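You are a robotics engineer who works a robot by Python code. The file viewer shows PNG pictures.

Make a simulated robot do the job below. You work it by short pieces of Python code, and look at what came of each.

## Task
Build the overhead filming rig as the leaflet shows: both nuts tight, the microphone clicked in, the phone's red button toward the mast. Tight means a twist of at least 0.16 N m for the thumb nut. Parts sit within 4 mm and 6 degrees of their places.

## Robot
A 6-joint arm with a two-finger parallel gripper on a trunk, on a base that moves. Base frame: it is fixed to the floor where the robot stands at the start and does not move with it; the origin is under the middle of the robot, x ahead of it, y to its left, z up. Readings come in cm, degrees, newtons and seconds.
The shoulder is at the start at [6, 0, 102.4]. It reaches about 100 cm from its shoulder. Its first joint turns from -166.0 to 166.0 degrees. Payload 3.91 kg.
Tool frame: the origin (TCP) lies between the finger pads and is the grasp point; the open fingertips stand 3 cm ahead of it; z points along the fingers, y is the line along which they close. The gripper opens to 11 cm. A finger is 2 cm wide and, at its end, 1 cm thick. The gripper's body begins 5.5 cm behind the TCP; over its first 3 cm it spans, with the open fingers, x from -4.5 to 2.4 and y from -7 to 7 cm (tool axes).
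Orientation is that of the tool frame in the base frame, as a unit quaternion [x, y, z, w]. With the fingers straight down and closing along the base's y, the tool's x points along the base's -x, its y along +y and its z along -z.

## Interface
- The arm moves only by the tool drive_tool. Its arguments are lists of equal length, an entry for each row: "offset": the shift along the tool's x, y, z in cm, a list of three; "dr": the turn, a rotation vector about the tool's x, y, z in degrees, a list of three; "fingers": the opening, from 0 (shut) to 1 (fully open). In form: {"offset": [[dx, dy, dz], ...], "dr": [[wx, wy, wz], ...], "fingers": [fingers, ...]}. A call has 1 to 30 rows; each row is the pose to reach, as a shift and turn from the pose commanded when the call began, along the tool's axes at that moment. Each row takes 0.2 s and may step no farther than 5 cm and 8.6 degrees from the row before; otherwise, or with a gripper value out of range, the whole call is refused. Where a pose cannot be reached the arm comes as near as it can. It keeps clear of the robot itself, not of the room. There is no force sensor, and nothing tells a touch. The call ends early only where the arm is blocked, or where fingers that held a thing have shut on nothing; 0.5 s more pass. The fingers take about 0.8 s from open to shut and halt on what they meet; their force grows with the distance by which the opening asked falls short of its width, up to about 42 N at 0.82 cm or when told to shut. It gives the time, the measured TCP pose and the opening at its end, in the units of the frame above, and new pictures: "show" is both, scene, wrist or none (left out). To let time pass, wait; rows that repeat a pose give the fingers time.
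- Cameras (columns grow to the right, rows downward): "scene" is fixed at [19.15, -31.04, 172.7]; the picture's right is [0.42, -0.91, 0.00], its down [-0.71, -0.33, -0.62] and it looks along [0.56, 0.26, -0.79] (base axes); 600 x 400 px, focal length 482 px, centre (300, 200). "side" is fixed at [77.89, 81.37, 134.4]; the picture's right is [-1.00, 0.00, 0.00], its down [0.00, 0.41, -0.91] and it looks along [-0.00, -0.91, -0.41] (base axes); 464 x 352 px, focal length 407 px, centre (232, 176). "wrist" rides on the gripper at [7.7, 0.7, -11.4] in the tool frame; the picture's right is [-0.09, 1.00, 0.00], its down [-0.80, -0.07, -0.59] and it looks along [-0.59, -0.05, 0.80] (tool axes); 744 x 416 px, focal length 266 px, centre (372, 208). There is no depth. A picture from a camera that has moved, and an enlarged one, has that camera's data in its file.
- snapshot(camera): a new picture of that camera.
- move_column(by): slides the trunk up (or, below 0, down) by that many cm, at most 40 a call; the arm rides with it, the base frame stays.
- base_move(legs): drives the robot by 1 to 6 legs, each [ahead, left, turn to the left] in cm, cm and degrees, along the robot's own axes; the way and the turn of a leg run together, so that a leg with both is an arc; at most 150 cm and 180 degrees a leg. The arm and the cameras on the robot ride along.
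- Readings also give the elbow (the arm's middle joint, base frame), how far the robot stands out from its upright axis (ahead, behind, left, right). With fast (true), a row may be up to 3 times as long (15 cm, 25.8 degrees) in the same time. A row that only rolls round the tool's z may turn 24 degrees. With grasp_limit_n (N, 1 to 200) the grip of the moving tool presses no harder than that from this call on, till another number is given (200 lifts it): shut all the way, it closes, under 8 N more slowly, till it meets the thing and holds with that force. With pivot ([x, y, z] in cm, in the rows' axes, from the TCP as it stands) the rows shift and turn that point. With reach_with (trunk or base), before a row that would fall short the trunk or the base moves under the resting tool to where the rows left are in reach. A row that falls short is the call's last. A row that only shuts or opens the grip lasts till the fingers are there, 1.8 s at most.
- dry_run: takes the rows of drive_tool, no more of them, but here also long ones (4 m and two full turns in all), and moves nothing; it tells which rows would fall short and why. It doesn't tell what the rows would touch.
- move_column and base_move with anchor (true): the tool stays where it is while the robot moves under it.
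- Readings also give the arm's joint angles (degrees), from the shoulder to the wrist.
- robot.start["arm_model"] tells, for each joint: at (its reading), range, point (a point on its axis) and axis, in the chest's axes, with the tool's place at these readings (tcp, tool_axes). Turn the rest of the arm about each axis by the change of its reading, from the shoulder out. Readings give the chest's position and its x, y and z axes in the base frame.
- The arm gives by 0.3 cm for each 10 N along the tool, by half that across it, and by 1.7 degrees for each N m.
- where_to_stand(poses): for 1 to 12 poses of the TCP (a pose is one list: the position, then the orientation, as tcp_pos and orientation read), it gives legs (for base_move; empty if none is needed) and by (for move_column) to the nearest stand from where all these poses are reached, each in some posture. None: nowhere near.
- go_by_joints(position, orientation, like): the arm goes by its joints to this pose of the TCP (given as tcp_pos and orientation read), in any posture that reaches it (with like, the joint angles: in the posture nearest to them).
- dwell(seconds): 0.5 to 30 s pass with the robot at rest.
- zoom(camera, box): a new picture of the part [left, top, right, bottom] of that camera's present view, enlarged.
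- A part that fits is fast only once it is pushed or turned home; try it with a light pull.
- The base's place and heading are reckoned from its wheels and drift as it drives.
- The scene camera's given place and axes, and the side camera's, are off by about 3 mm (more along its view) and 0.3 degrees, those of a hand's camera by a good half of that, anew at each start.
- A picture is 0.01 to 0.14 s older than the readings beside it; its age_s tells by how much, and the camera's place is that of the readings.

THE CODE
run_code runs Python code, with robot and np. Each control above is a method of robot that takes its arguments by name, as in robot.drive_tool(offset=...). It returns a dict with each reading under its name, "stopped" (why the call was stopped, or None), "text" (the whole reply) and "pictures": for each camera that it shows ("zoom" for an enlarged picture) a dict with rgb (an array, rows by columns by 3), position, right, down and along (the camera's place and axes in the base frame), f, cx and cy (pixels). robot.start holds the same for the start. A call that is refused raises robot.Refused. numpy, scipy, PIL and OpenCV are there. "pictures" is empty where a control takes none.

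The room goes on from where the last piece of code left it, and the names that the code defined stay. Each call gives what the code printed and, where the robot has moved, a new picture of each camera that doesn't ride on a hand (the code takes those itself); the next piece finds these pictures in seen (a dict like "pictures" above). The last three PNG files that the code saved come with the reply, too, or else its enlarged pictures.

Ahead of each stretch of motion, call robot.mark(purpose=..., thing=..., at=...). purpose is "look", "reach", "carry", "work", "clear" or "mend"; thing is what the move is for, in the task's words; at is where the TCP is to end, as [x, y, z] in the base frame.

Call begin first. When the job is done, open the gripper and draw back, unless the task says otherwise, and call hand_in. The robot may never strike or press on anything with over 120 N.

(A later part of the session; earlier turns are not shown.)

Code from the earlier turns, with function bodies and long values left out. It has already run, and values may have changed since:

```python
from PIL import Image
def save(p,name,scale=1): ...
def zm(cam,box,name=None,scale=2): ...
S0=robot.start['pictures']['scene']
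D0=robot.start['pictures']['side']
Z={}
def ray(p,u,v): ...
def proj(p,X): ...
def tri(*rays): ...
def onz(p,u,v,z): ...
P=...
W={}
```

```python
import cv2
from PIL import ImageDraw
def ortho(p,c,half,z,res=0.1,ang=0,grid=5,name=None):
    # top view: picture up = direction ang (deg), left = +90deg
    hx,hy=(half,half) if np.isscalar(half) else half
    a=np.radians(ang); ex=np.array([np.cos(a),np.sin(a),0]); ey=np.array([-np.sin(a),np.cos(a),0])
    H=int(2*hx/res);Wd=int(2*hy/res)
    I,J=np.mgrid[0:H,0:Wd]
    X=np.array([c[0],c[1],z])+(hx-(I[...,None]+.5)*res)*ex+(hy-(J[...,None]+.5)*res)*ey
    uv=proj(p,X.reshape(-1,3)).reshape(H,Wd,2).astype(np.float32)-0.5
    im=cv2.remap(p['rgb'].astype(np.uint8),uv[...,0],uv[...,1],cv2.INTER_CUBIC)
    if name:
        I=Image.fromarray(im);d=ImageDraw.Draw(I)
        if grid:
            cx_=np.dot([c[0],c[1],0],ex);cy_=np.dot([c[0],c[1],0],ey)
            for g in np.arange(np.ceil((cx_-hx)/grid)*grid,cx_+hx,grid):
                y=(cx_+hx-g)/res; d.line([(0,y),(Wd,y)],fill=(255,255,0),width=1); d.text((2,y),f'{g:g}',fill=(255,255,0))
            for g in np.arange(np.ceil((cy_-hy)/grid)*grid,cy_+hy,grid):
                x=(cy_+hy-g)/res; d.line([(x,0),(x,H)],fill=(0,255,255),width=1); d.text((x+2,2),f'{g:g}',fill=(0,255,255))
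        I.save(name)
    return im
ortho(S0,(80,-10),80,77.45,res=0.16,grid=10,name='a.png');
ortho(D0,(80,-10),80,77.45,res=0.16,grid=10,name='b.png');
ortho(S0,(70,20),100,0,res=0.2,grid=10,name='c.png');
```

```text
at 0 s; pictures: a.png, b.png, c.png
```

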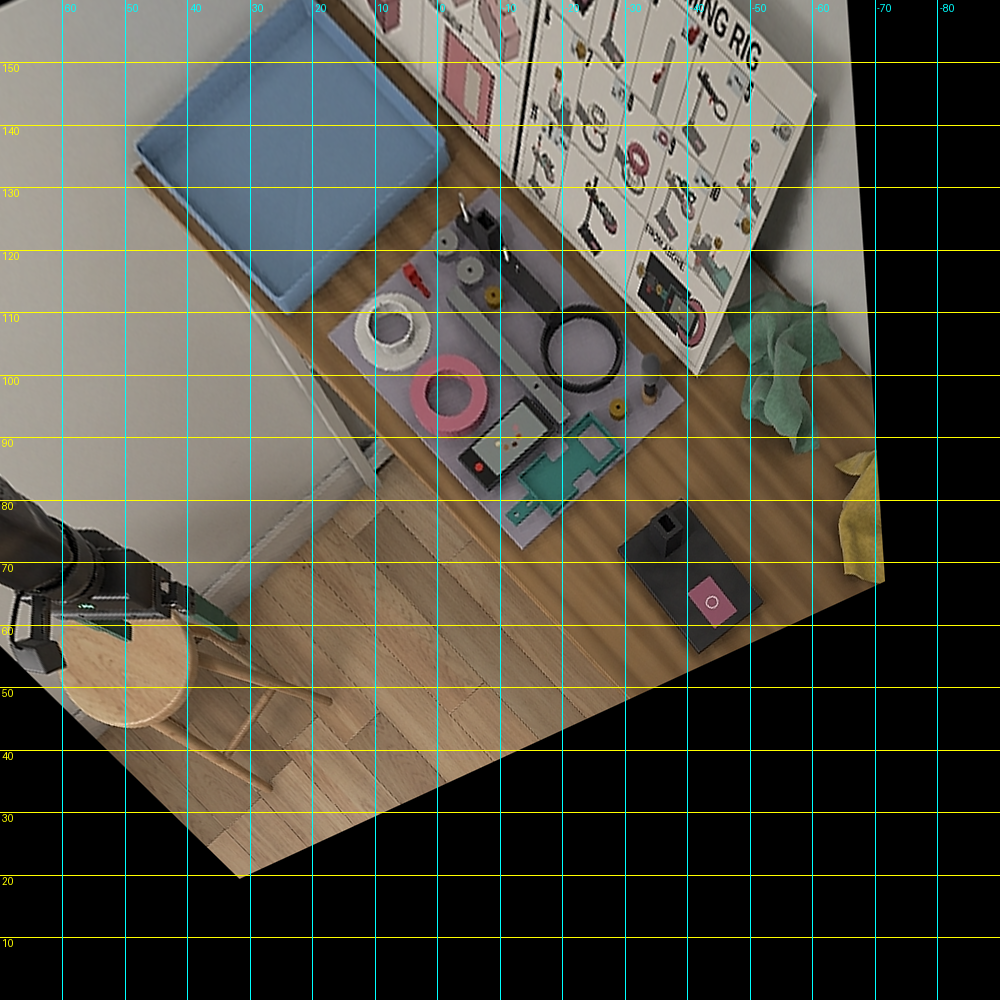

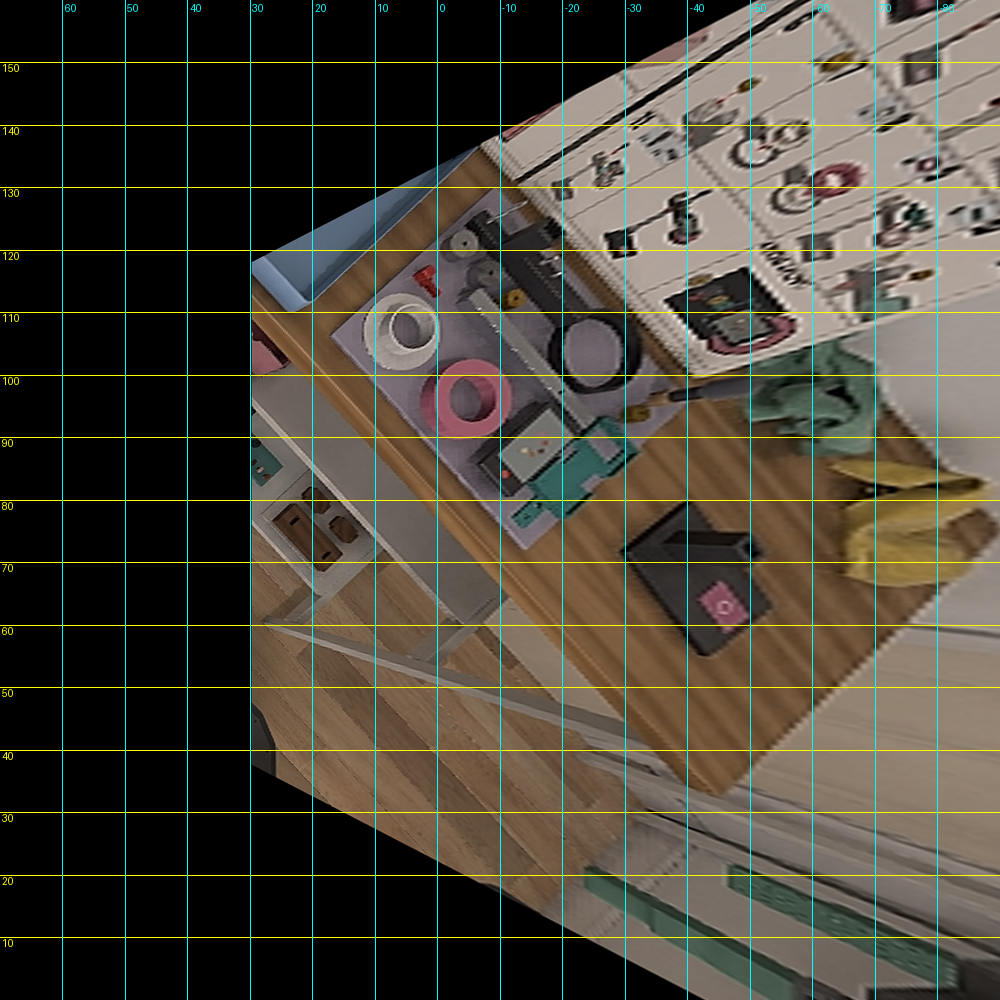

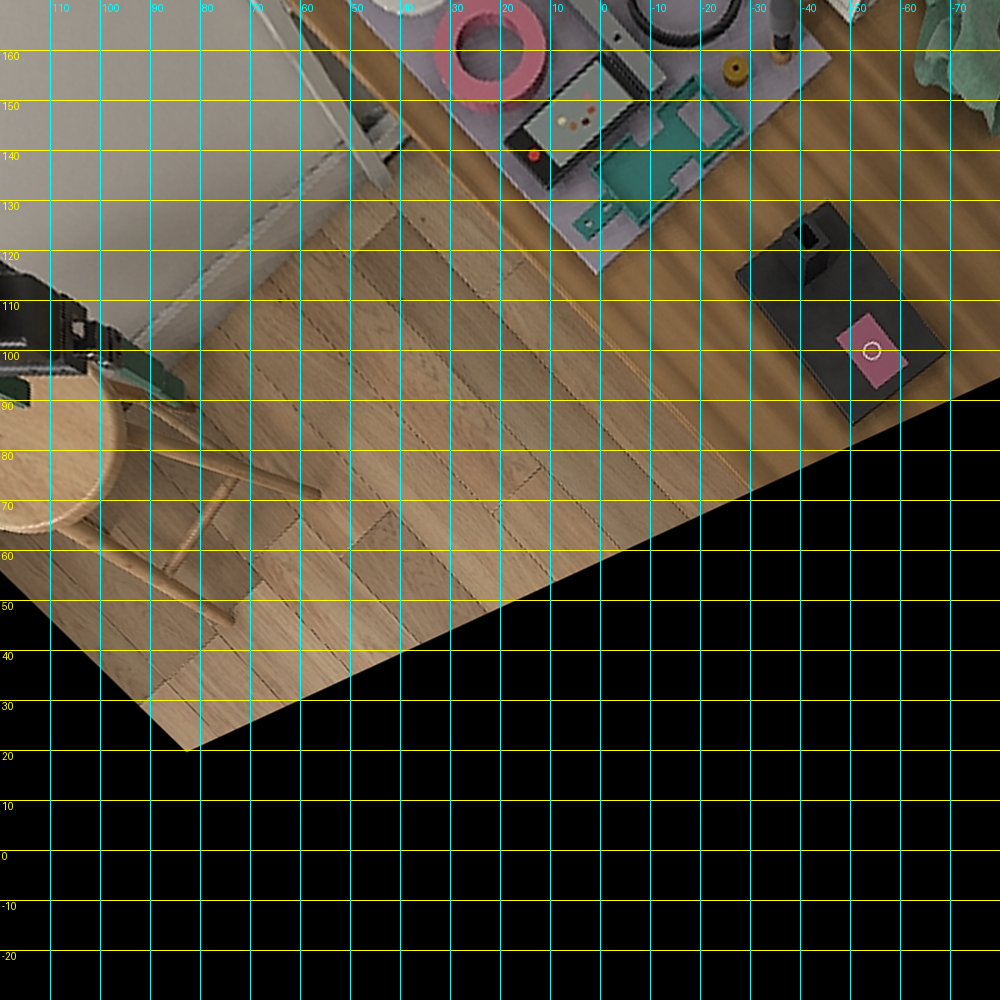

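```python
Z['g1']=zm('side',[350,100,464,215],'a.png',2.5)
Z['g2']=zm('scene',[0,150,150,250],'b.png',2)
r=robot.snapshot(camera='wrist'); Z['w0']=r['pictures']['wrist']; save(Z['w0'],'c.png',2)
print({k:v for k,v in Z['w0'].items() if k!='rgb'})
print(r['text'])
```

```text
{'position': array([ 40.03,  21.12, 119.75]), 'right': array([0.09, 1.  , 0.  ]), 'down': array([ 0.8 , -0.07,  0.59]), 'along': array([ 0.59, -0.05, -0.8 ]), 'f': 266.4, 'cx': 372.0, 'cy': 208.0, 'age_s': 0.1}
taken
at 0 s; pictures: a.png, b.png, c.png
```

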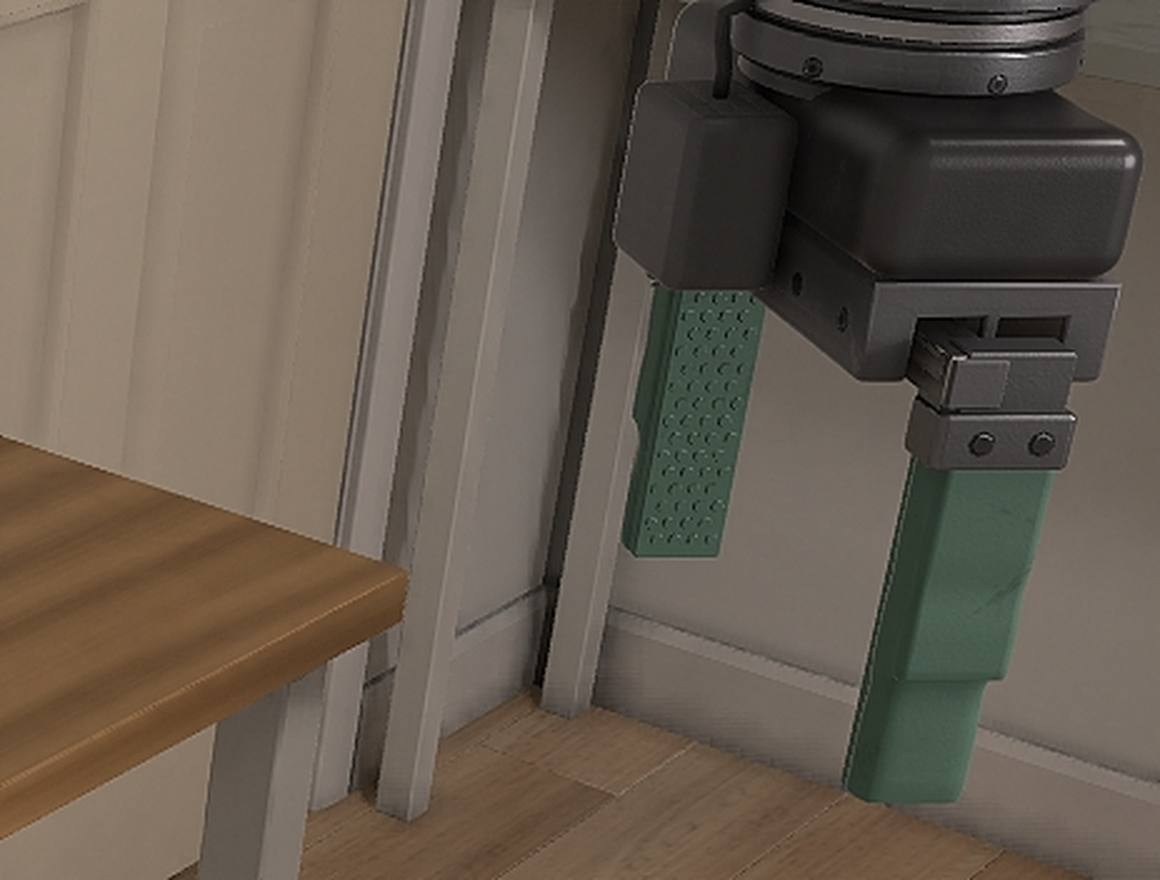

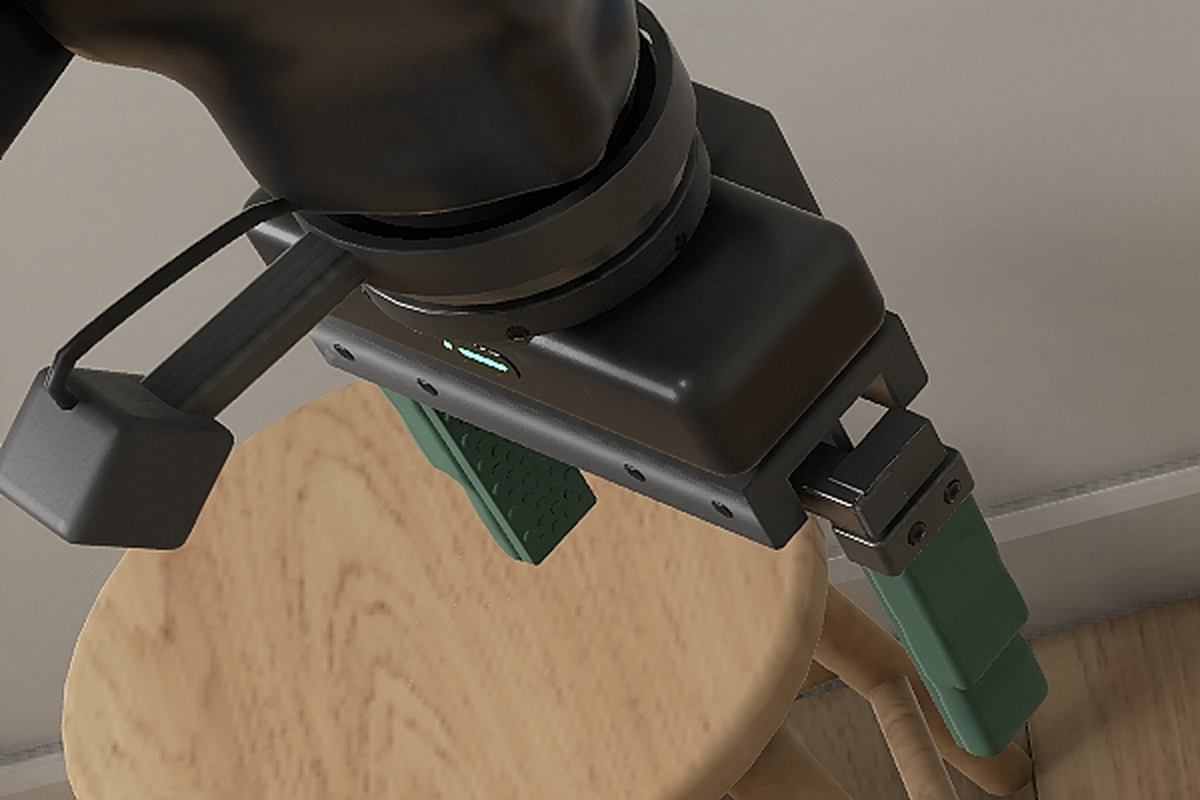

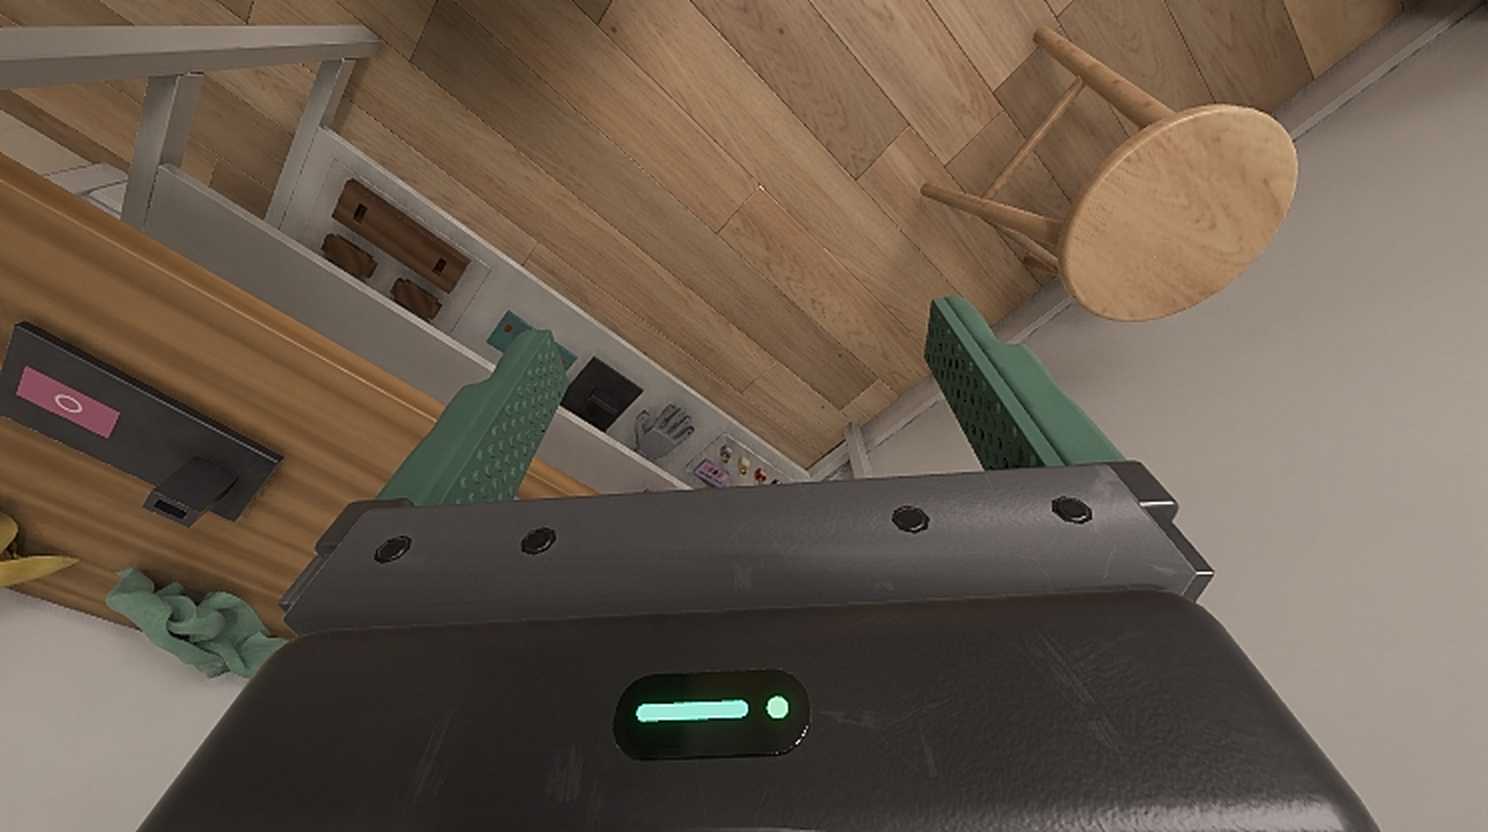

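```python
import time,pickle
def mosaic(cam,box,k=6):
    # returns a picture dict at k times, stitched from zooms
    base={'scene':(600,400),'side':(464,352),'wrist':(744,416)}[cam]
    tw,th=base[0]/k,base[1]/k
    l,t,r_,b=box
    nx=int(np.ceil((r_-l)/tw-1e-6));ny=int(np.ceil((b-t)/th-1e-6))
    l=min(l,base[0]-nx*tw); t=min(t,base[1]-ny*th); l=max(l,0); t=max(t,0)
    out=np.zeros((ny*base[1],nx*base[0],3),np.uint8); first=None
    for j in range(ny):
        for i in range(nx):
            p=robot.zoom(camera=cam,box=[l+i*tw,t+j*th,l+(i+1)*tw,t+(j+1)*th])['pictures']['zoom']
            if first is None: first=dict(p)
            dx=first['cx']-p['cx']-i*base[0]; dy=first['cy']-p['cy']-j*base[1]
            if abs(dx)>0.3 or abs(dy)>0.3 or abs(p['f']-first['f'])>0.5: print('mismatch',dx,dy,p['f'],first['f'])
            out[j*base[1]:(j+1)*base[1],i*base[0]:(i+1)*base[0]]=p['rgb']
    first['rgb']=out
    return first
t=time.time()
MS=mosaic('scene',[270,95,520,400]); print(time.time()-t,MS['rgb'].shape,MS['f'],MS['cx'],MS['cy'])
MD=mosaic('side',[25,150,320,310]); print(time.time()-t,MD['rgb'].shape,MD['f'],MD['cx'],MD['cy'])
TA=-47.3
ortho(MS,(100.5,-11),(20,26),79.3,res=0.04,ang=TA,grid=0,name='a.png');
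ortho(MD,(100.5,-11),(20,26),79.3,res=0.04,ang=TA,grid=0,name='b.png');
```

```text
mismatch -0.09999999999999432 0.0 2888.3 2889.8
mismatch -0.39999999999997726 0.0 2888.3 2889.8
mismatch -0.7000000000000455 0.0 2888.3 2889.8
mismatch -0.09999999999999432 0.0 2888.3 2889.8
mismatch -0.39999999999997726 0.0 2888.3 2889.8
mismatch -0.7000000000000455 0.0 2888.3 2889.8
mismatch -0.09999999999999432 -0.599999999999909 2888.3 2889.8
mismatch -0.39999999999997726 -0.599999999999909 2888.3 2889.8
mismatch -0.7000000000000455 -0.599999999999909 2888.3 2889.8
7.604203701019287 (2000, 1800, 3) 2889.8 180.0 800.0
mismatch 0.0 0.0 2441.6 2442.3
mismatch -0.39999999999997726 0.0 2442.3 2442.3
mismatch -0.7999999999999545 0.0 2442.3 2442.3
mismatch -1.0 0.10000000000002274 2444.7 2442.3
mismatch 0.0 -0.39999999999997726 2441.6 2442.3
mismatch -0.39999999999997726 0.10000000000002274 2444.7 2442.3
mismatch -0.40000000000009095 0.10000000000002274 2444.7 2442.3
mismatch 0.0 -0.6000000000000227 2442.3 2442.3
mismatch 0.0 -0.8000000000000682 2441.6 2442.3
mismatch -0.39999999999997726 -0.6000000000000227 2442.3 2442.3
mismatch -0.7999999999999545 -0.6000000000000227 2442.3 2442.3
13.107175588607788 (1056, 1856, 3) 2442.3 1241.5 155.9
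at 0 s; pictures: a.png, b.png
```

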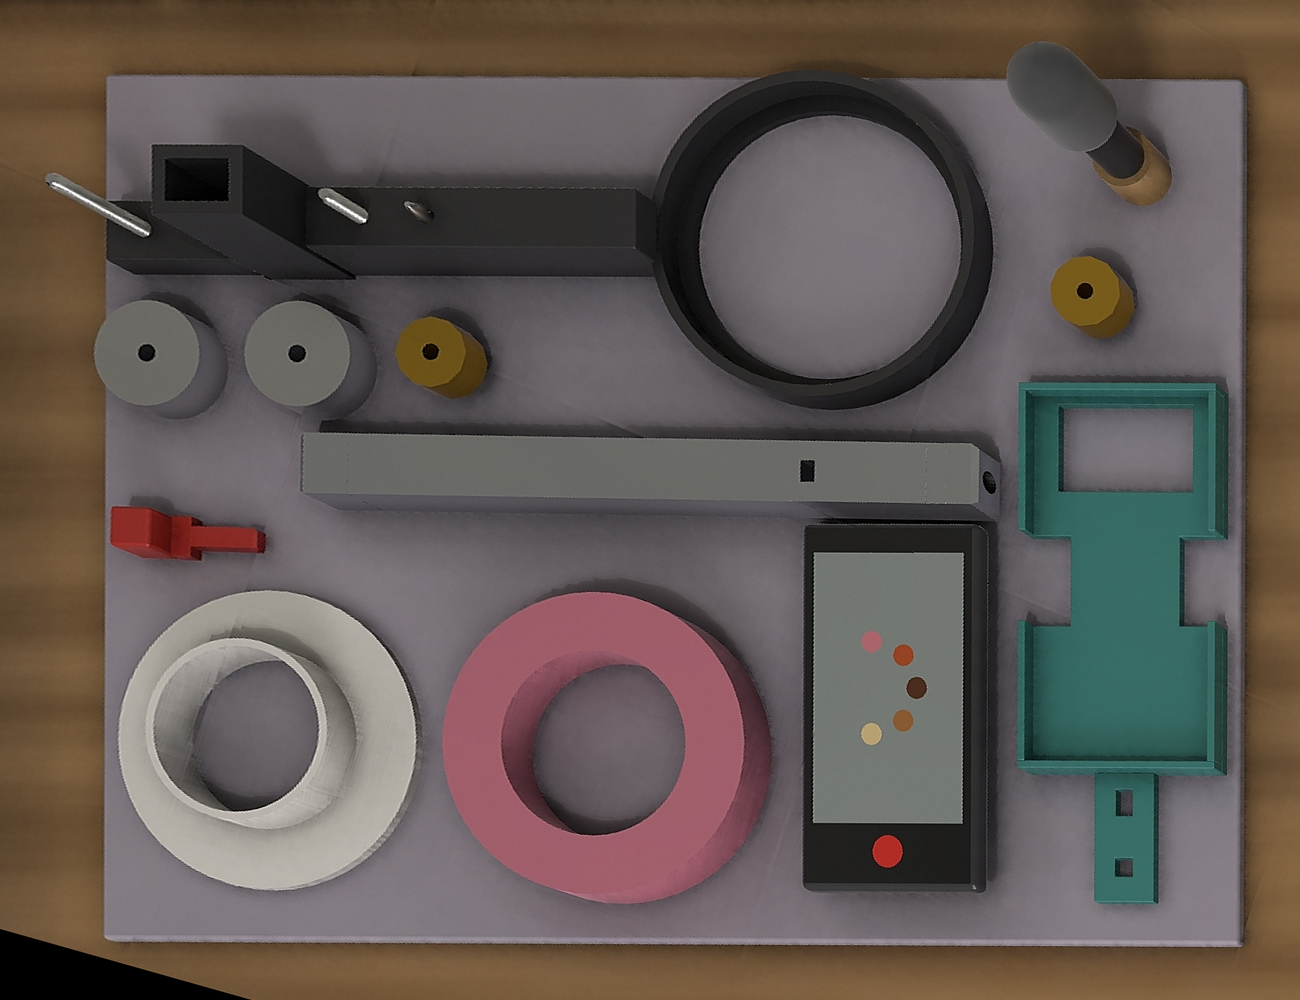

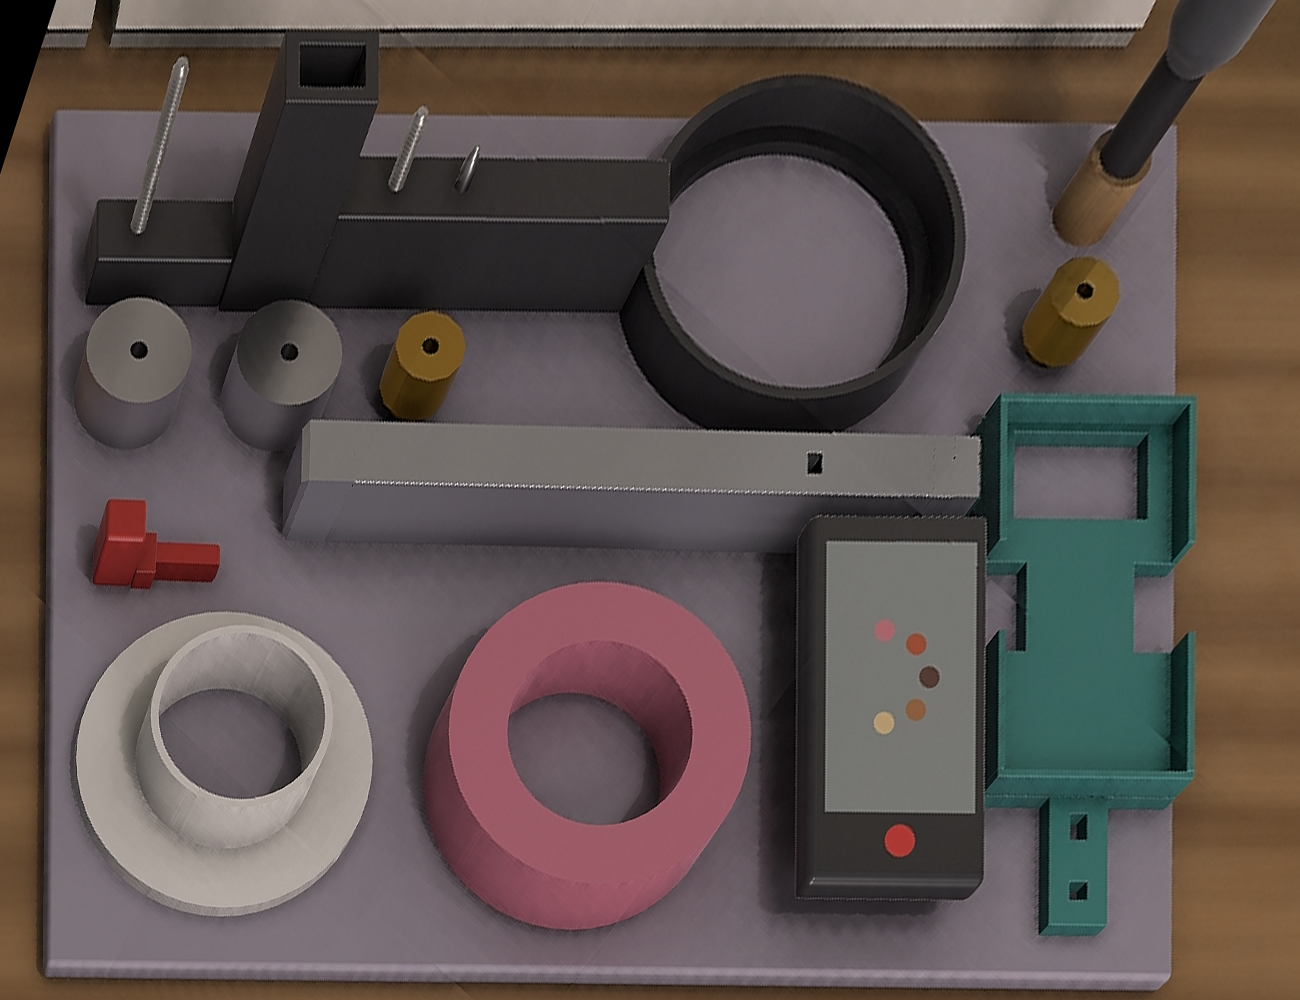

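```python
from scipy.spatial.transform import Rotation as Rot, Slerp
from scipy.optimize import least_squares
TA=-47.5
RT=Rot.from_euler('z',TA,degrees=True).as_matrix()   # T -> base
def toT(p):
    q=dict(p)
    for k in ('position','right','down','along'): q[k]=RT.T@np.array(p[k],float)
    return q
BASE={'scene':(600,400),'side':(464,352),'wrist':(744,416)}
F0={'scene':481.63,'side':407.27,'wrist':266.4}
def mosaic(cam,box,k=6):
    Wd,H=BASE[cam]; l,t,r_,b=box
    l=max(l,0);t=max(t,0);r_=min(r_,Wd);b=min(b,H)
    tw,th=Wd/k,H/k
    nx=max(1,int(np.ceil((r_-l-2)/(tw-2))));ny=max(1,int(np.ceil((b-t-2)/(th-2))))
    xs=np.linspace(l,r_-tw,nx) if nx>1 else [(l+r_-tw)/2]
    ys=np.linspace(t,b-th,ny) if ny>1 else [(t+b-th)/2]
    OW,OH=int((r_-l)*k),int((b-t)*k)
    out=np.zeros((OH,OW,3),np.uint8); V=None
    I,J=np.mgrid[0:OH,0:OW]
    for y in ys:
        for x in xs:
            x=float(np.clip(x,0,Wd-tw)); y=float(np.clip(y,0,H-th))
            p=robot.zoom(camera=cam,box=[x,y,x+tw,y+th])['pictures']['zoom']
            if V is None:
                V=dict(p); V['f']=F0[cam]*k; V['cx']=(Wd/2-l)*k; V['cy']=(H/2-t)*k
            U=((J+.5-V['cx'])*p['f']/V['f']+p['cx']-.5).astype(np.float32)
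            Vv=((I+.5-V['cy'])*p['f']/V['f']+p['cy']-.5).astype(np.float32)
            m=(U>=-.5)&(U<=Wd-.5)&(Vv>=-.5)&(Vv<=H-.5)
            im=cv2.remap(p['rgb'].astype(np.uint8),U,Vv,cv2.INTER_CUBIC,borderMode=cv2.BORDER_REPLICATE)
            out[m]=im[m]
    V['rgb']=out; V['cam']=cam
    return toT(V)
MS=mosaic('scene',[270,95,520,400]); MD=mosaic('side',[25,150,320,310])
ST=toT(S0); DT=toT(D0)
def gam(rgb,g=1.0):
    return (255*(rgb/255.)**g).astype(np.uint8)
def crop(p,X,half,scale=4,g=1.0):
    # virtual picture around 3d point X, half size in px of p
    hx,hy=(half,half) if np.isscalar(half) else half
    u,v=proj(p,X)[0]; l=int(u-hx); t=int(v-hy)
    im=Image.fromarray(gam(p['rgb'],g)).crop((l,t,l+2*hx,t+2*hy)).resize((int(2*hx*scale),int(2*hy*scale)),Image.BICUBIC)
    q=dict(p); q['rgb']=np.array(im); q['f']=p['f']*scale; q['cx']=(p['cx']-l)*scale; q['cy']=(p['cy']-t)*scale
    return q
def draw(p,curves,col=(0,255,0)):
    im=np.ascontiguousarray(p['rgb']).copy()
    for c in curves:
        uv=(proj(p,np.array(c))-.5)*16
        cv2.polylines(im,[uv.round().astype(np.int32)],False,col,1,cv2.LINE_AA,4)
    q=dict(p); q['rgb']=im; return q
def side_by(ps,name):
    H=max(p['rgb'].shape[0] for p in ps)
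    Image.fromarray(np.hstack([np.pad(p['rgb'],((0,H-p['rgb'].shape[0]),(0,0),(0,0))) for p in ps])).save(name)
WT={k:RT.T@v for k,v in W.items()}
for k in WT: print(k,WT[k])
pin0=np.array([74.7,85.8,78.6])
side_by([crop(MS,pin0,70,5),crop(MD,pin0,87,4)],'a.png')
X=np.array([77.3,54.5,78.7]); side_by([crop(MS,X,70,5),crop(MD,X,87,4)],'b.png')
X=np.array([77.8,80,78.7]); side_by([crop(MS,X,70,5),crop(MD,X,87,4)],'c.png')
```

```text
w1 [81.96 87.04 79.21]
w2 [81.94 81.02 79.18]
nut1 [81.94 75.49 79.37]
stud1top [86.83 87.09 82.86]
stud1bot [86.9  87.15 79.15]
stud2top [86.79 77.47 81.92]
stud2bot [86.89 77.52 80.2 ]
pegtop [86.79 74.88 81.19]
slv_a [85.47 83.26 82.78]
slv_b [88.17 83.19 82.77]
slv_c [88.15 79.76 82.76]
slv_d [85.54 79.78 82.74]
beam_a [85.68 66.67 80.12]
mat_a [93.81 89.92 77.91]
masthole [77.11 60.27 79.54]
nut2 [84.42 49.31 79.33]
redbtn [61.94 56.95 79.63]
dot_y [66.62 57.61 79.62]
dot_p [70.31 57.6  79.63]
cr_h1 [61.67 48.28 78.28]
cr_h2 [64.26 48.26 78.32]
cr_c1 [80.94 52.18 78.81]
cr_c2 [80.92 44.26 78.76]
cr_c3 [65.54 44.36 78.75]
cr_c4 [65.46 52.25 78.69]
mat_b [93.65 43.86 77.8 ]
mat_c [58.74 43.96 77.68]
sock_a [74.41 31.1  83.45]
sock_b [77.6  30.85 83.41]
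sock_c [77.26 26.91 83.41]
sock_d [74.09 27.13 83.47]
lab_a [72.95 20.62 78.43]
lab_b [77.42 20.28 78.47]
lab_c [76.89 13.27 78.44]
lab_d [72.4  13.62 78.43]
sockbot_d [74.17 27.14 78.43]
at 0 s; pictures: a.png, b.png, c.png
```

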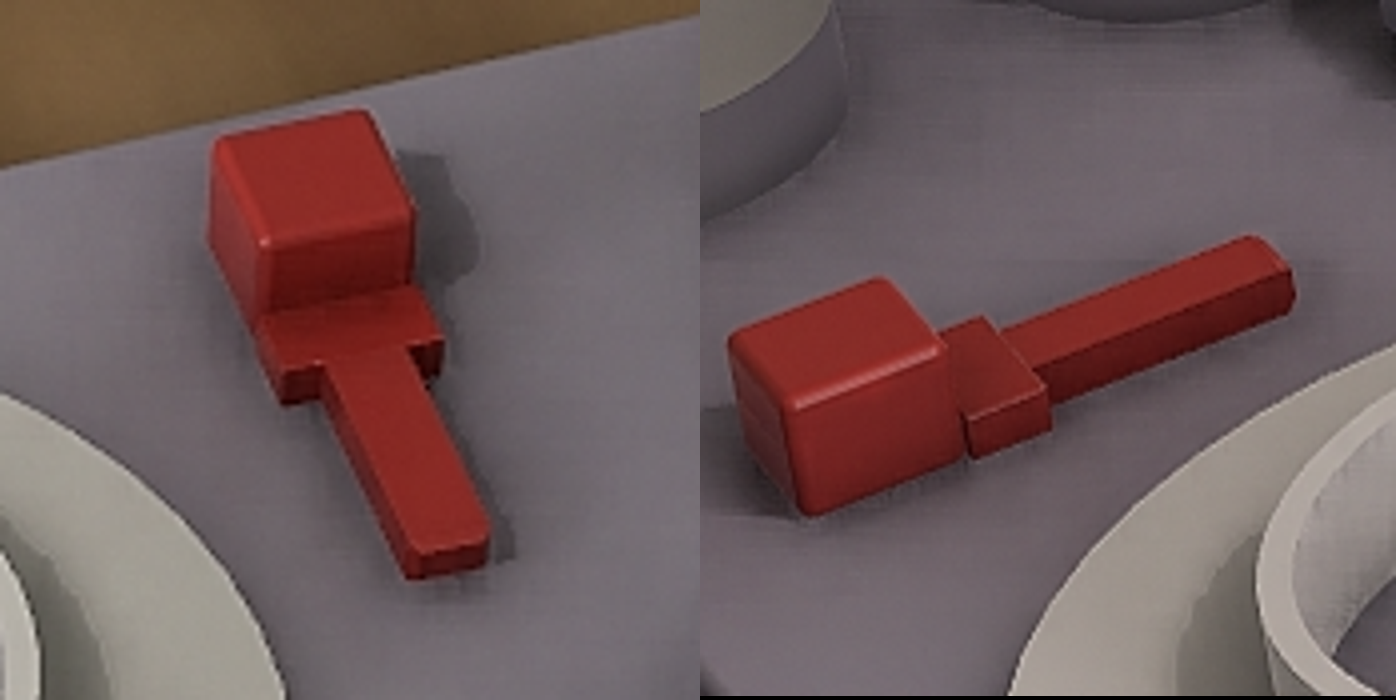

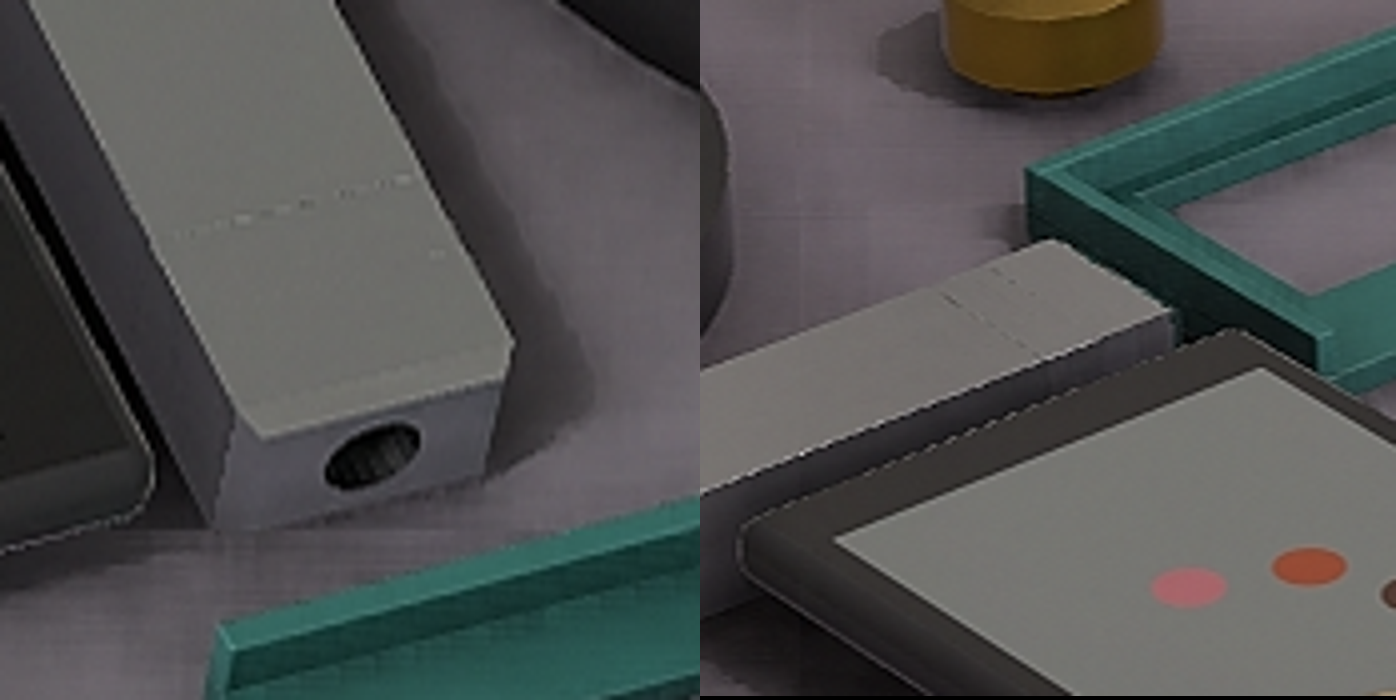

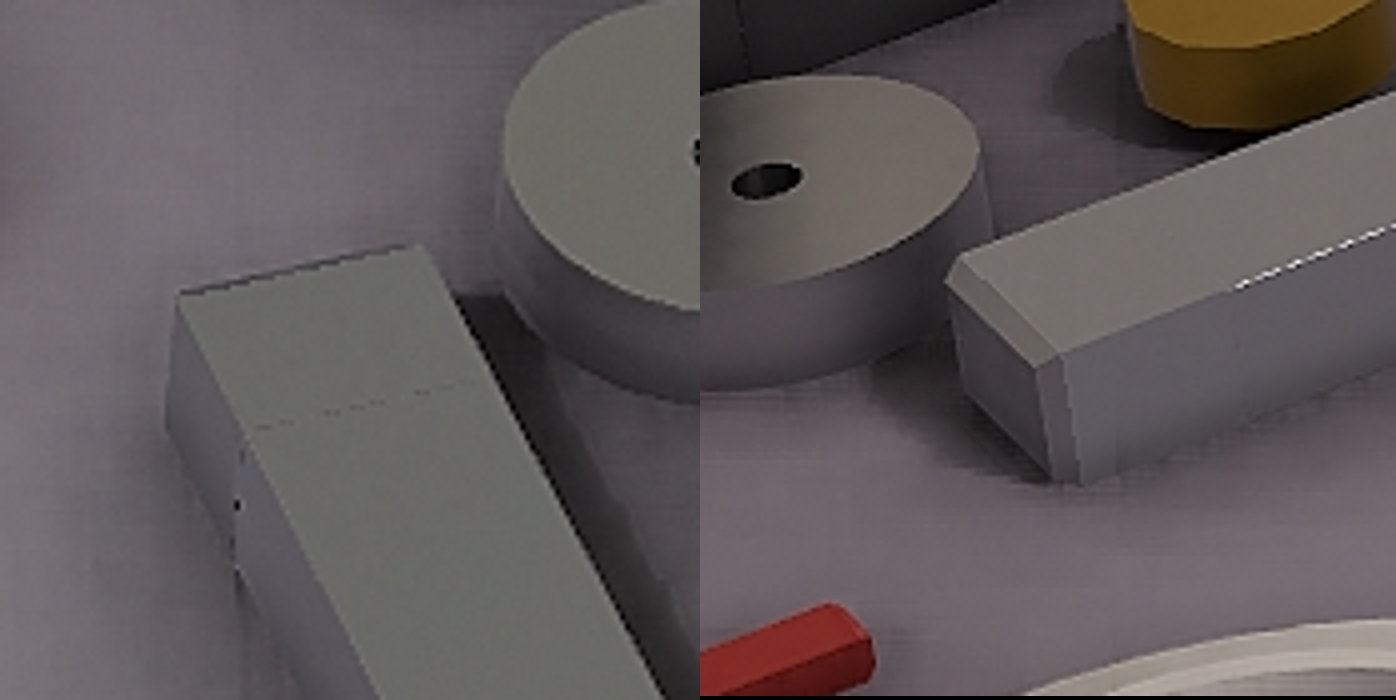

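```python
AM=robot.start['arm_model']
Q0=np.array(AM['at']); JR=np.array(AM['range']); JP=np.array(AM['point']); JA=np.array(AM['axis'])
def fk(q,pts=False):
    R=np.eye(3); t=np.zeros(3); out=[]
    for i in range(7):
        out.append(R@JP[i]+t)
        if i==2: continue
        a=JA[i]/np.linalg.norm(JA[i]); Ri=Rot.from_rotvec(a*np.radians(q[i]-Q0[i])).as_matrix()
        t=t+R@(JP[i]-Ri@JP[i]); R=R@Ri
    p=R@np.array(AM['tcp'])+t; Rt=R@np.array(AM['tool_axes']).T
    return (p,Rt,np.array(out)) if pts else (p,Rt)
IDX=[0,1,3,4,5,6]
def ik(p,R,q0=None):
    q0=Q0.copy() if q0 is None else np.array(q0,float)
    def f(x):
        q=np.zeros(7); q[IDX]=x; pp,RR=fk(q)
        return np.r_[pp-p,20*Rot.from_matrix(RR@R.T).as_rotvec()]
    s=least_squares(f,q0[IDX]); q=np.zeros(7); q[IDX]=s.x
    return q,np.linalg.norm(s.fun)
def Rz(a): return Rot.from_euler('z',a,degrees=True).as_matrix()
def Ry(a): return Rot.from_euler('y',a,degrees=True).as_matrix()
def Rx(a): return Rot.from_euler('x',a,degrees=True).as_matrix()
RD=np.diag([-1.,1,-1])
def down(psi,tilt=0): return Rz(psi)@Ry(-tilt)@RD   # tilt>0: fingers swing toward +u (for psi=0)
poses={'mast':((77.2,67,81),down(-90)),'mastin_hi':((75.8,29,101),down(-4.5,90)),'mastin_lo':((75.8,29,92),down(-4.5,90)),
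'pin':((74.6,87,81),down(-90)),'pinin':((73,29,101.5),down(-4.5)),'arm':((86.8,75,81),down(-90)),'armin':((75.3,22.6,110),down(-94.5)),
'w1':((82,87,81),down(-90)),'w1in':((76.3,34.6,103),down(-94.5)),'diff':((66,82,81.3),down(0)),'diffin':((74,7.7,102),down(-94.5)),
'cradle':((72,48,81),down(0)),'cradlein':((74.7,15,104),down(-94.5)),'mic':((89,47,84),down(0)),'micin':((75.8,29,112),down(0))}
for st in [(20,46,102.4),(20,52,102.4),(16,50,102.4),(18,50,110)]:
    print(st)
    for k,(p,R) in poses.items():
        q,e=ik(np.array(p)-st,R,[0,30,0,100,0,-60 if 'mastin' in k else 60,0]); print('  ',k,q.round(0),round(e,2))
```

```text
(20, 46, 102.4)
   mast [-29.  56.   0.  78.  -0.  45. 119.] 0.0
   mastin_hi [ 16.  44.   0. 120. -12. -75.   3.] 0.0
   mastin_lo [ 16.  60.   0. 118. -12. -88.   0.] 0.0
   pin [-46.  64.   0.  60.  -0.  56. 136.] 0.0
   pinin [12. 32.  0. 82. -0. 66. -8.] 0.0
   arm [-31.  68.   0.  51.  -0.  61. 121.] 0.0
   armin [18. 33.  0. 66. -0. 81. 76.] 0.0
   w1 [-42.  71.   0.  45.  -0.  65. 132.] 0.0
   w1in [ 5. 33.  0. 78. -0. 69. 89.] 0.0
   diff [-49.  55.   0.  81.  -0.  44.  49.] 0.0
   diffin [32. 46.  0. 58. -0. 76. 62.] 0.0
   cradle [-11.  50.   0.  96.  -0.  34.  11.] 0.0
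   cradlein [26. 40.  0. 65. -0. 75. 69.] 0.0
   mic [-7. 61.  0. 62. -0. 58.  7.] 0.0
   micin [ 12.  30.   0.  67.  -0.  83. -12.] 0.0
(20, 52, 102.4)
   mast [-23.  55.   0.  82.  -0.  43. 113.] 0.0
   mastin_hi [ 26.  46.   0. 117. -23. -74.   7.] 0.0
   mastin_lo [ 26.  60.   0. 114. -22. -85.   2.] 0.0
   pin [-42.  60.   0.  69.  -0.  51. 132.] 0.0
   pinin [ 19.  35.   0.  78.  -0.  67. -14.] 0.0
   arm [-26.  65.   0.  57.  -0.  58. 117.] 0.0
   armin [24. 37.  0. 60. -0. 83. 70.] 0.0
   w1 [-38.  67.   0.  54.  -0.  59. 128.] 0.0
   w1in [12. 35.  0. 75. -0. 70. 83.] 0.0
   diff [-44.  52.   0.  89.  -0.  39.  44.] 0.0
   diffin [37. 51.  0. 48. -0. 81. 58.] 0.0
   cradle [-3. 50.  0. 96. -0. 34.  3.] 0.0
   cradlein [31. 44.  0. 57. -0. 78. 64.] 0.0
   mic [-1. 61.  0. 61. -0. 58.  1.] 0.0
   micin [ 18.  33.   0.  63.  -0.  84. -18.] 0.0
(16, 50, 102.4)
   mast [-24.  58.   0.  73.  -0.  48. 114.] 0.0
   mastin_hi [ 21.  47.   0. 112. -17. -69.   6.] 0.0
   mastin_lo [ 21.  60.   0. 110. -16. -80.   3.] 0.0
   pin [-41.  65.   0.  59.  -0.  57. 131.] 0.0
   pinin [ 15.  38.   0.  72.  -0.  70. -11.] 0.0
   arm [-27.  71.   0.  45.  -0.  65. 117.] 0.0
   armin [21. 41.  0. 54. -0. 85. 74.] 0.0
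   w1 [-37.  72.   0.  42.  -0.  66. 127.] 0.0
   w1in [ 9. 39.  0. 68. -0. 73. 85.] 0.0
   diff [-43.  55.   0.  80.  -0.  44.  43.] 0.0
   diffin [33. 54.  0. 44. -0. 83. 61.] 0.0
   cradle [-5. 52.  0. 89. -0. 39.  5.] 0.0
   cradlein [28. 47.  0. 52. -0. 81. 67.] 0.0
   mic [-3. 65.  0. 52. -0. 63.  3.] 0.0
   micin [ 15.  37.   0.  57.  -0.  86. -15.] 0.0
(18, 50, 110)
   mast [-24.  65.   0.  76.  -0.  39. 114.] 0.0
   mastin_hi [ 22.  58.   0. 113. -18. -82.   3.] 0.0
   mastin_lo [ 22.  72.   0. 108. -17. -90.  -0.] 0.0
   pin [-42.  70.   0.  61.  -0.  48. 132.] 0.0
   pinin [ 16.  42.   0.  80.  -0.  58. -12.] 0.0
   arm [-27.  75.   0.  49.  -0.  56. 117.] 0.0
   armin [22. 42.  0. 65. -0. 73. 73.] 0.0
   w1 [-38.  77.   0.  45.  -0.  58. 128.] 0.0
   w1in [ 9. 42.  0. 77. -0. 61. 85.] 0.0
   diff [-44.  63.   0.  82.  -0.  35.  44.] 0.0
   diffin [34. 55.  0. 53. -0. 72. 60.] 0.0
   cradle [-5. 61.  0. 91. -0. 28.  6.] 0.0
   cradlein [28. 49.  0. 61. -0. 69. 66.] 0.0
   mic [-3. 70.  0. 56. -0. 54.  3.] 0.0
   micin [ 15.  38.   0.  68.  -0.  74. -15.] 0.0
at 0 s; pictures: none, as the robot has not moved
```

```python
GS0=mosaic('scene',[0,150,150,255]); GD0=mosaic('side',[380,90,464,215]); GW0=mosaic('wrist',[0,120,620,330],3)
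print(GW0['position'].tolist(),GW0['right'].tolist(),GW0['down'].tolist(),GW0['along'].tolist())
th=np.radians(TA); tgt=RT@np.array([20,49,0])
al=(Rz(-TA/2)@tgt)[:2]/(np.sin(th/2)/(th/2)); print(al)
robot.mark(purpose='reach',thing='mast',at=(RT@np.array([67.6,69.5,108.3])).round(1).tolist())
r=robot.base_move(legs=[[float(al[0]),float(al[1]),TA]])
print(r['text'])
print({k:v for k,v in r['pictures']['scene'].items() if k!='rgb'})
w=robot.snapshot(camera='wrist')['pictures']['wrist']; save(w,'a.png',2)
print({k:(v.tolist() if hasattr(v,'tolist') else v) for k,v in w.items() if k!='rgb'})
```

```text
[11.472578657425059, 43.78167697735201, 119.75] [-0.6759020119299678, 0.7369449099281583, 0.0006] [0.5928308976105334, 0.5432002732310515, 0.5946] [0.4378207831688334, 0.4023079937379188, -0.8041]
[39.15 37.87]
time_s: 3.2
tcp_pos: [97.23, -2.55, 108.34]
orientation: [0.402, 0.915, 0.0, 0.0]
width: 11.01
joint angles: [-34.2, 23.7, 0.0, 82.7, 0.0, 73.6, 34.1]
elbow: [66.67, 11.5, 143.75]
trunk travel left (down, up): [-43.9, 10.1]
robot x, y, heading: [49.7, 18.94, -47.7]
stands out: [52.6, 28.0, 31.0, 28.0]
chest position: [50.12, 18.92, 102.34]
chest axes: [[0.6753, -0.7375, -0.0003], [0.7375, 0.6753, -0.0004], [0.0005, 0.0001, 1.0]]
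{'position': array([ 19.15, -31.04, 172.7 ]), 'right': array([ 0.42, -0.91,  0.  ]), 'down': array([-0.71, -0.33, -0.62]), 'along': array([ 0.56,  0.26, -0.79]), 'f': 481.6, 'cx': 300.0, 'cy': 200.0, 'age_s': 0.104}
{'position': [92.55, 3.6, 119.78], 'right': [0.792, 0.6106, -0.001], 'down': [0.4916, -0.6368, 0.5939], 'along': [0.3621, -0.4709, -0.8045], 'f': 266.4, 'cx': 372.0, 'cy': 208.0, 'age_s': 0.099}
at 3 s; pictures: scene, side, a.png
```

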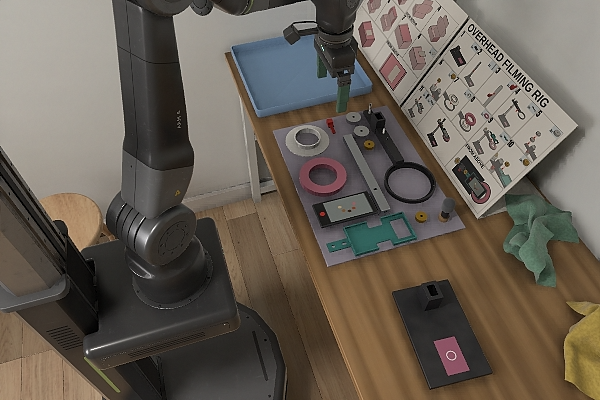

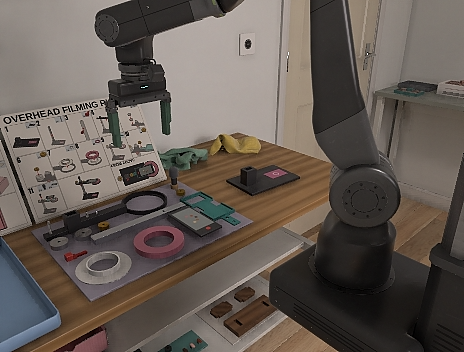

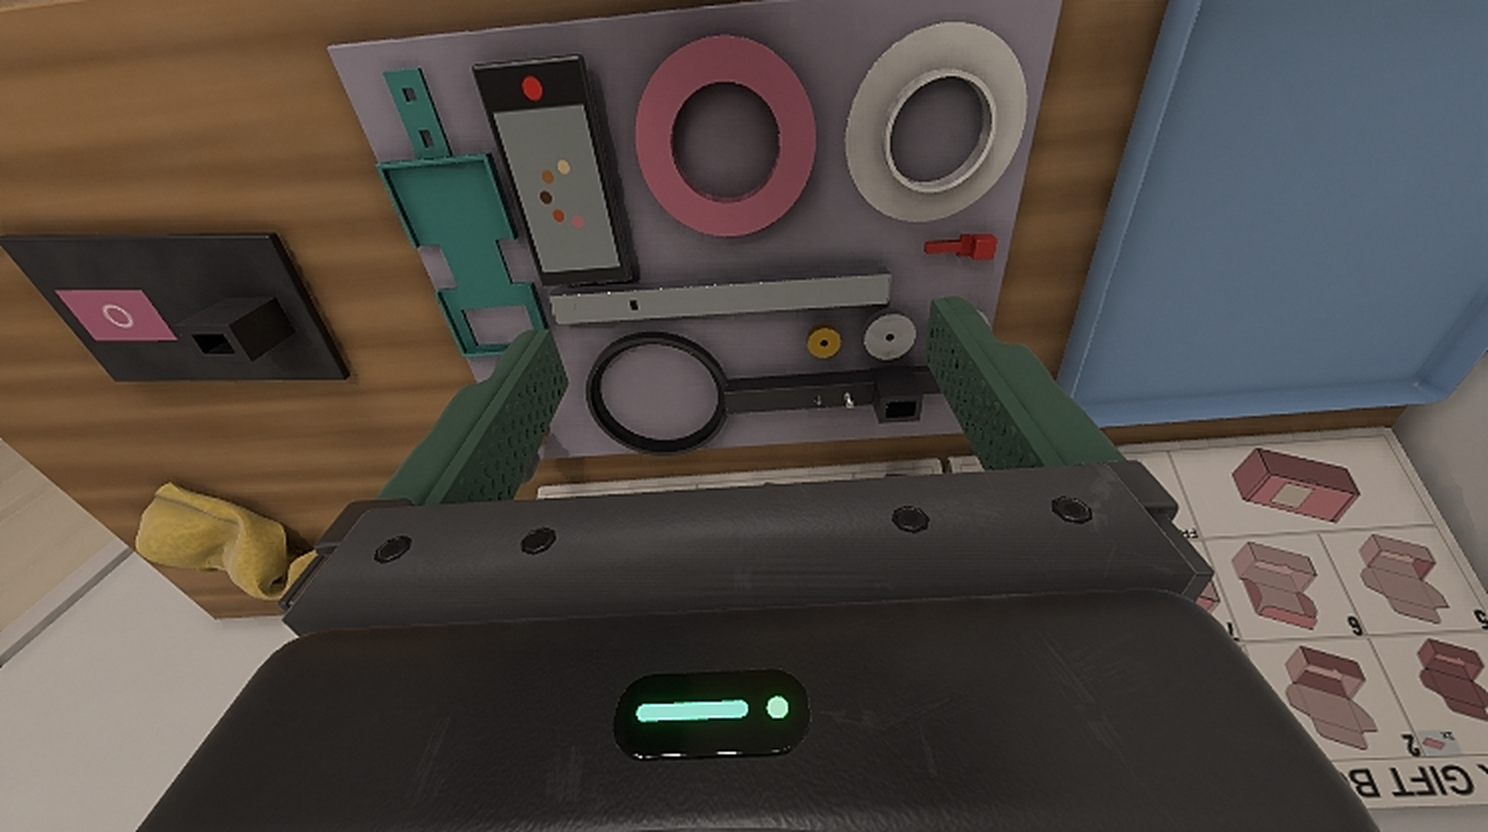

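```python
from scipy.ndimage import map_coordinates, gaussian_filter
def tcpT(r): return RT.T@np.array(r['tcp_pos']), RT.T@Rot.from_quat(r['orientation']).as_matrix()
def camR(p): 
    M=np.stack([p['right'],p['down'],p['along']],1); U,_,Vt=np.linalg.svd(M); return U@Vt
r1=r
GS1=mosaic('scene',[275,10,375,120]); GD1=mosaic('side',[98,55,180,160]); GW1=mosaic('wrist',[0,0,620,330],4)
for rr,g in ((robot.start,GW0),(r1,GW1)):
    p,R=tcpT(rr); print(p, Rot.from_matrix(R@RD).as_rotvec(degrees=True), R.T@(g['position']-p), Rot.from_matrix(R.T@camR(g)).as_rotvec(degrees=True))
def box_edges(c,h,R=np.eye(3),t=np.zeros(3)):
    c=np.array(c,float);h=np.array(h,float);E=[]
    for ax in range(3):
        o=[i for i in range(3) if i!=ax]
        for s1 in(-1,1):
            for s2 in(-1,1):
                a=np.zeros(3);a[o[0]]=s1;a[o[1]]=s2;b=a.copy();a[ax]=-1;b[ax]=1
                E.append(np.array([R@(c+a*h)+t,R@(c+b*h)+t]))
    return E
def fingers_edges(p,R,w):
    return box_edges([0,w/2+.5,-.5],[1,.5,3.5],R,p)+box_edges([0,-w/2-.5,-.5],[1,.5,3.5],R,p)
p,R=tcpT(r1); E=fingers_edges(p,R,11)
side_by([draw(crop(GS1,p+[0,0,3],(150,220),2),E),draw(crop(GD1,p+[0,0,3],(230,220),2),E)],'a.png')
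side_by([draw(crop(GW1,p+R@[0,-5.8,1.5],(130,150),3),E),draw(crop(GW1,p+R@[0,5.8,1.5],(130,150),3),E)],'b.png')
```

```text
[ 17.09  48.95 108.32] [ 0.   0.  47.5] [  7.61   0.65 -11.43] [-27.65 -30.11  91.44]
[ 67.57  69.96 108.34] [0.   0.   0.06] [  7.7    0.71 -11.44] [-27.55 -30.12  91.38]
at 3 s; pictures: a.png, b.png
```

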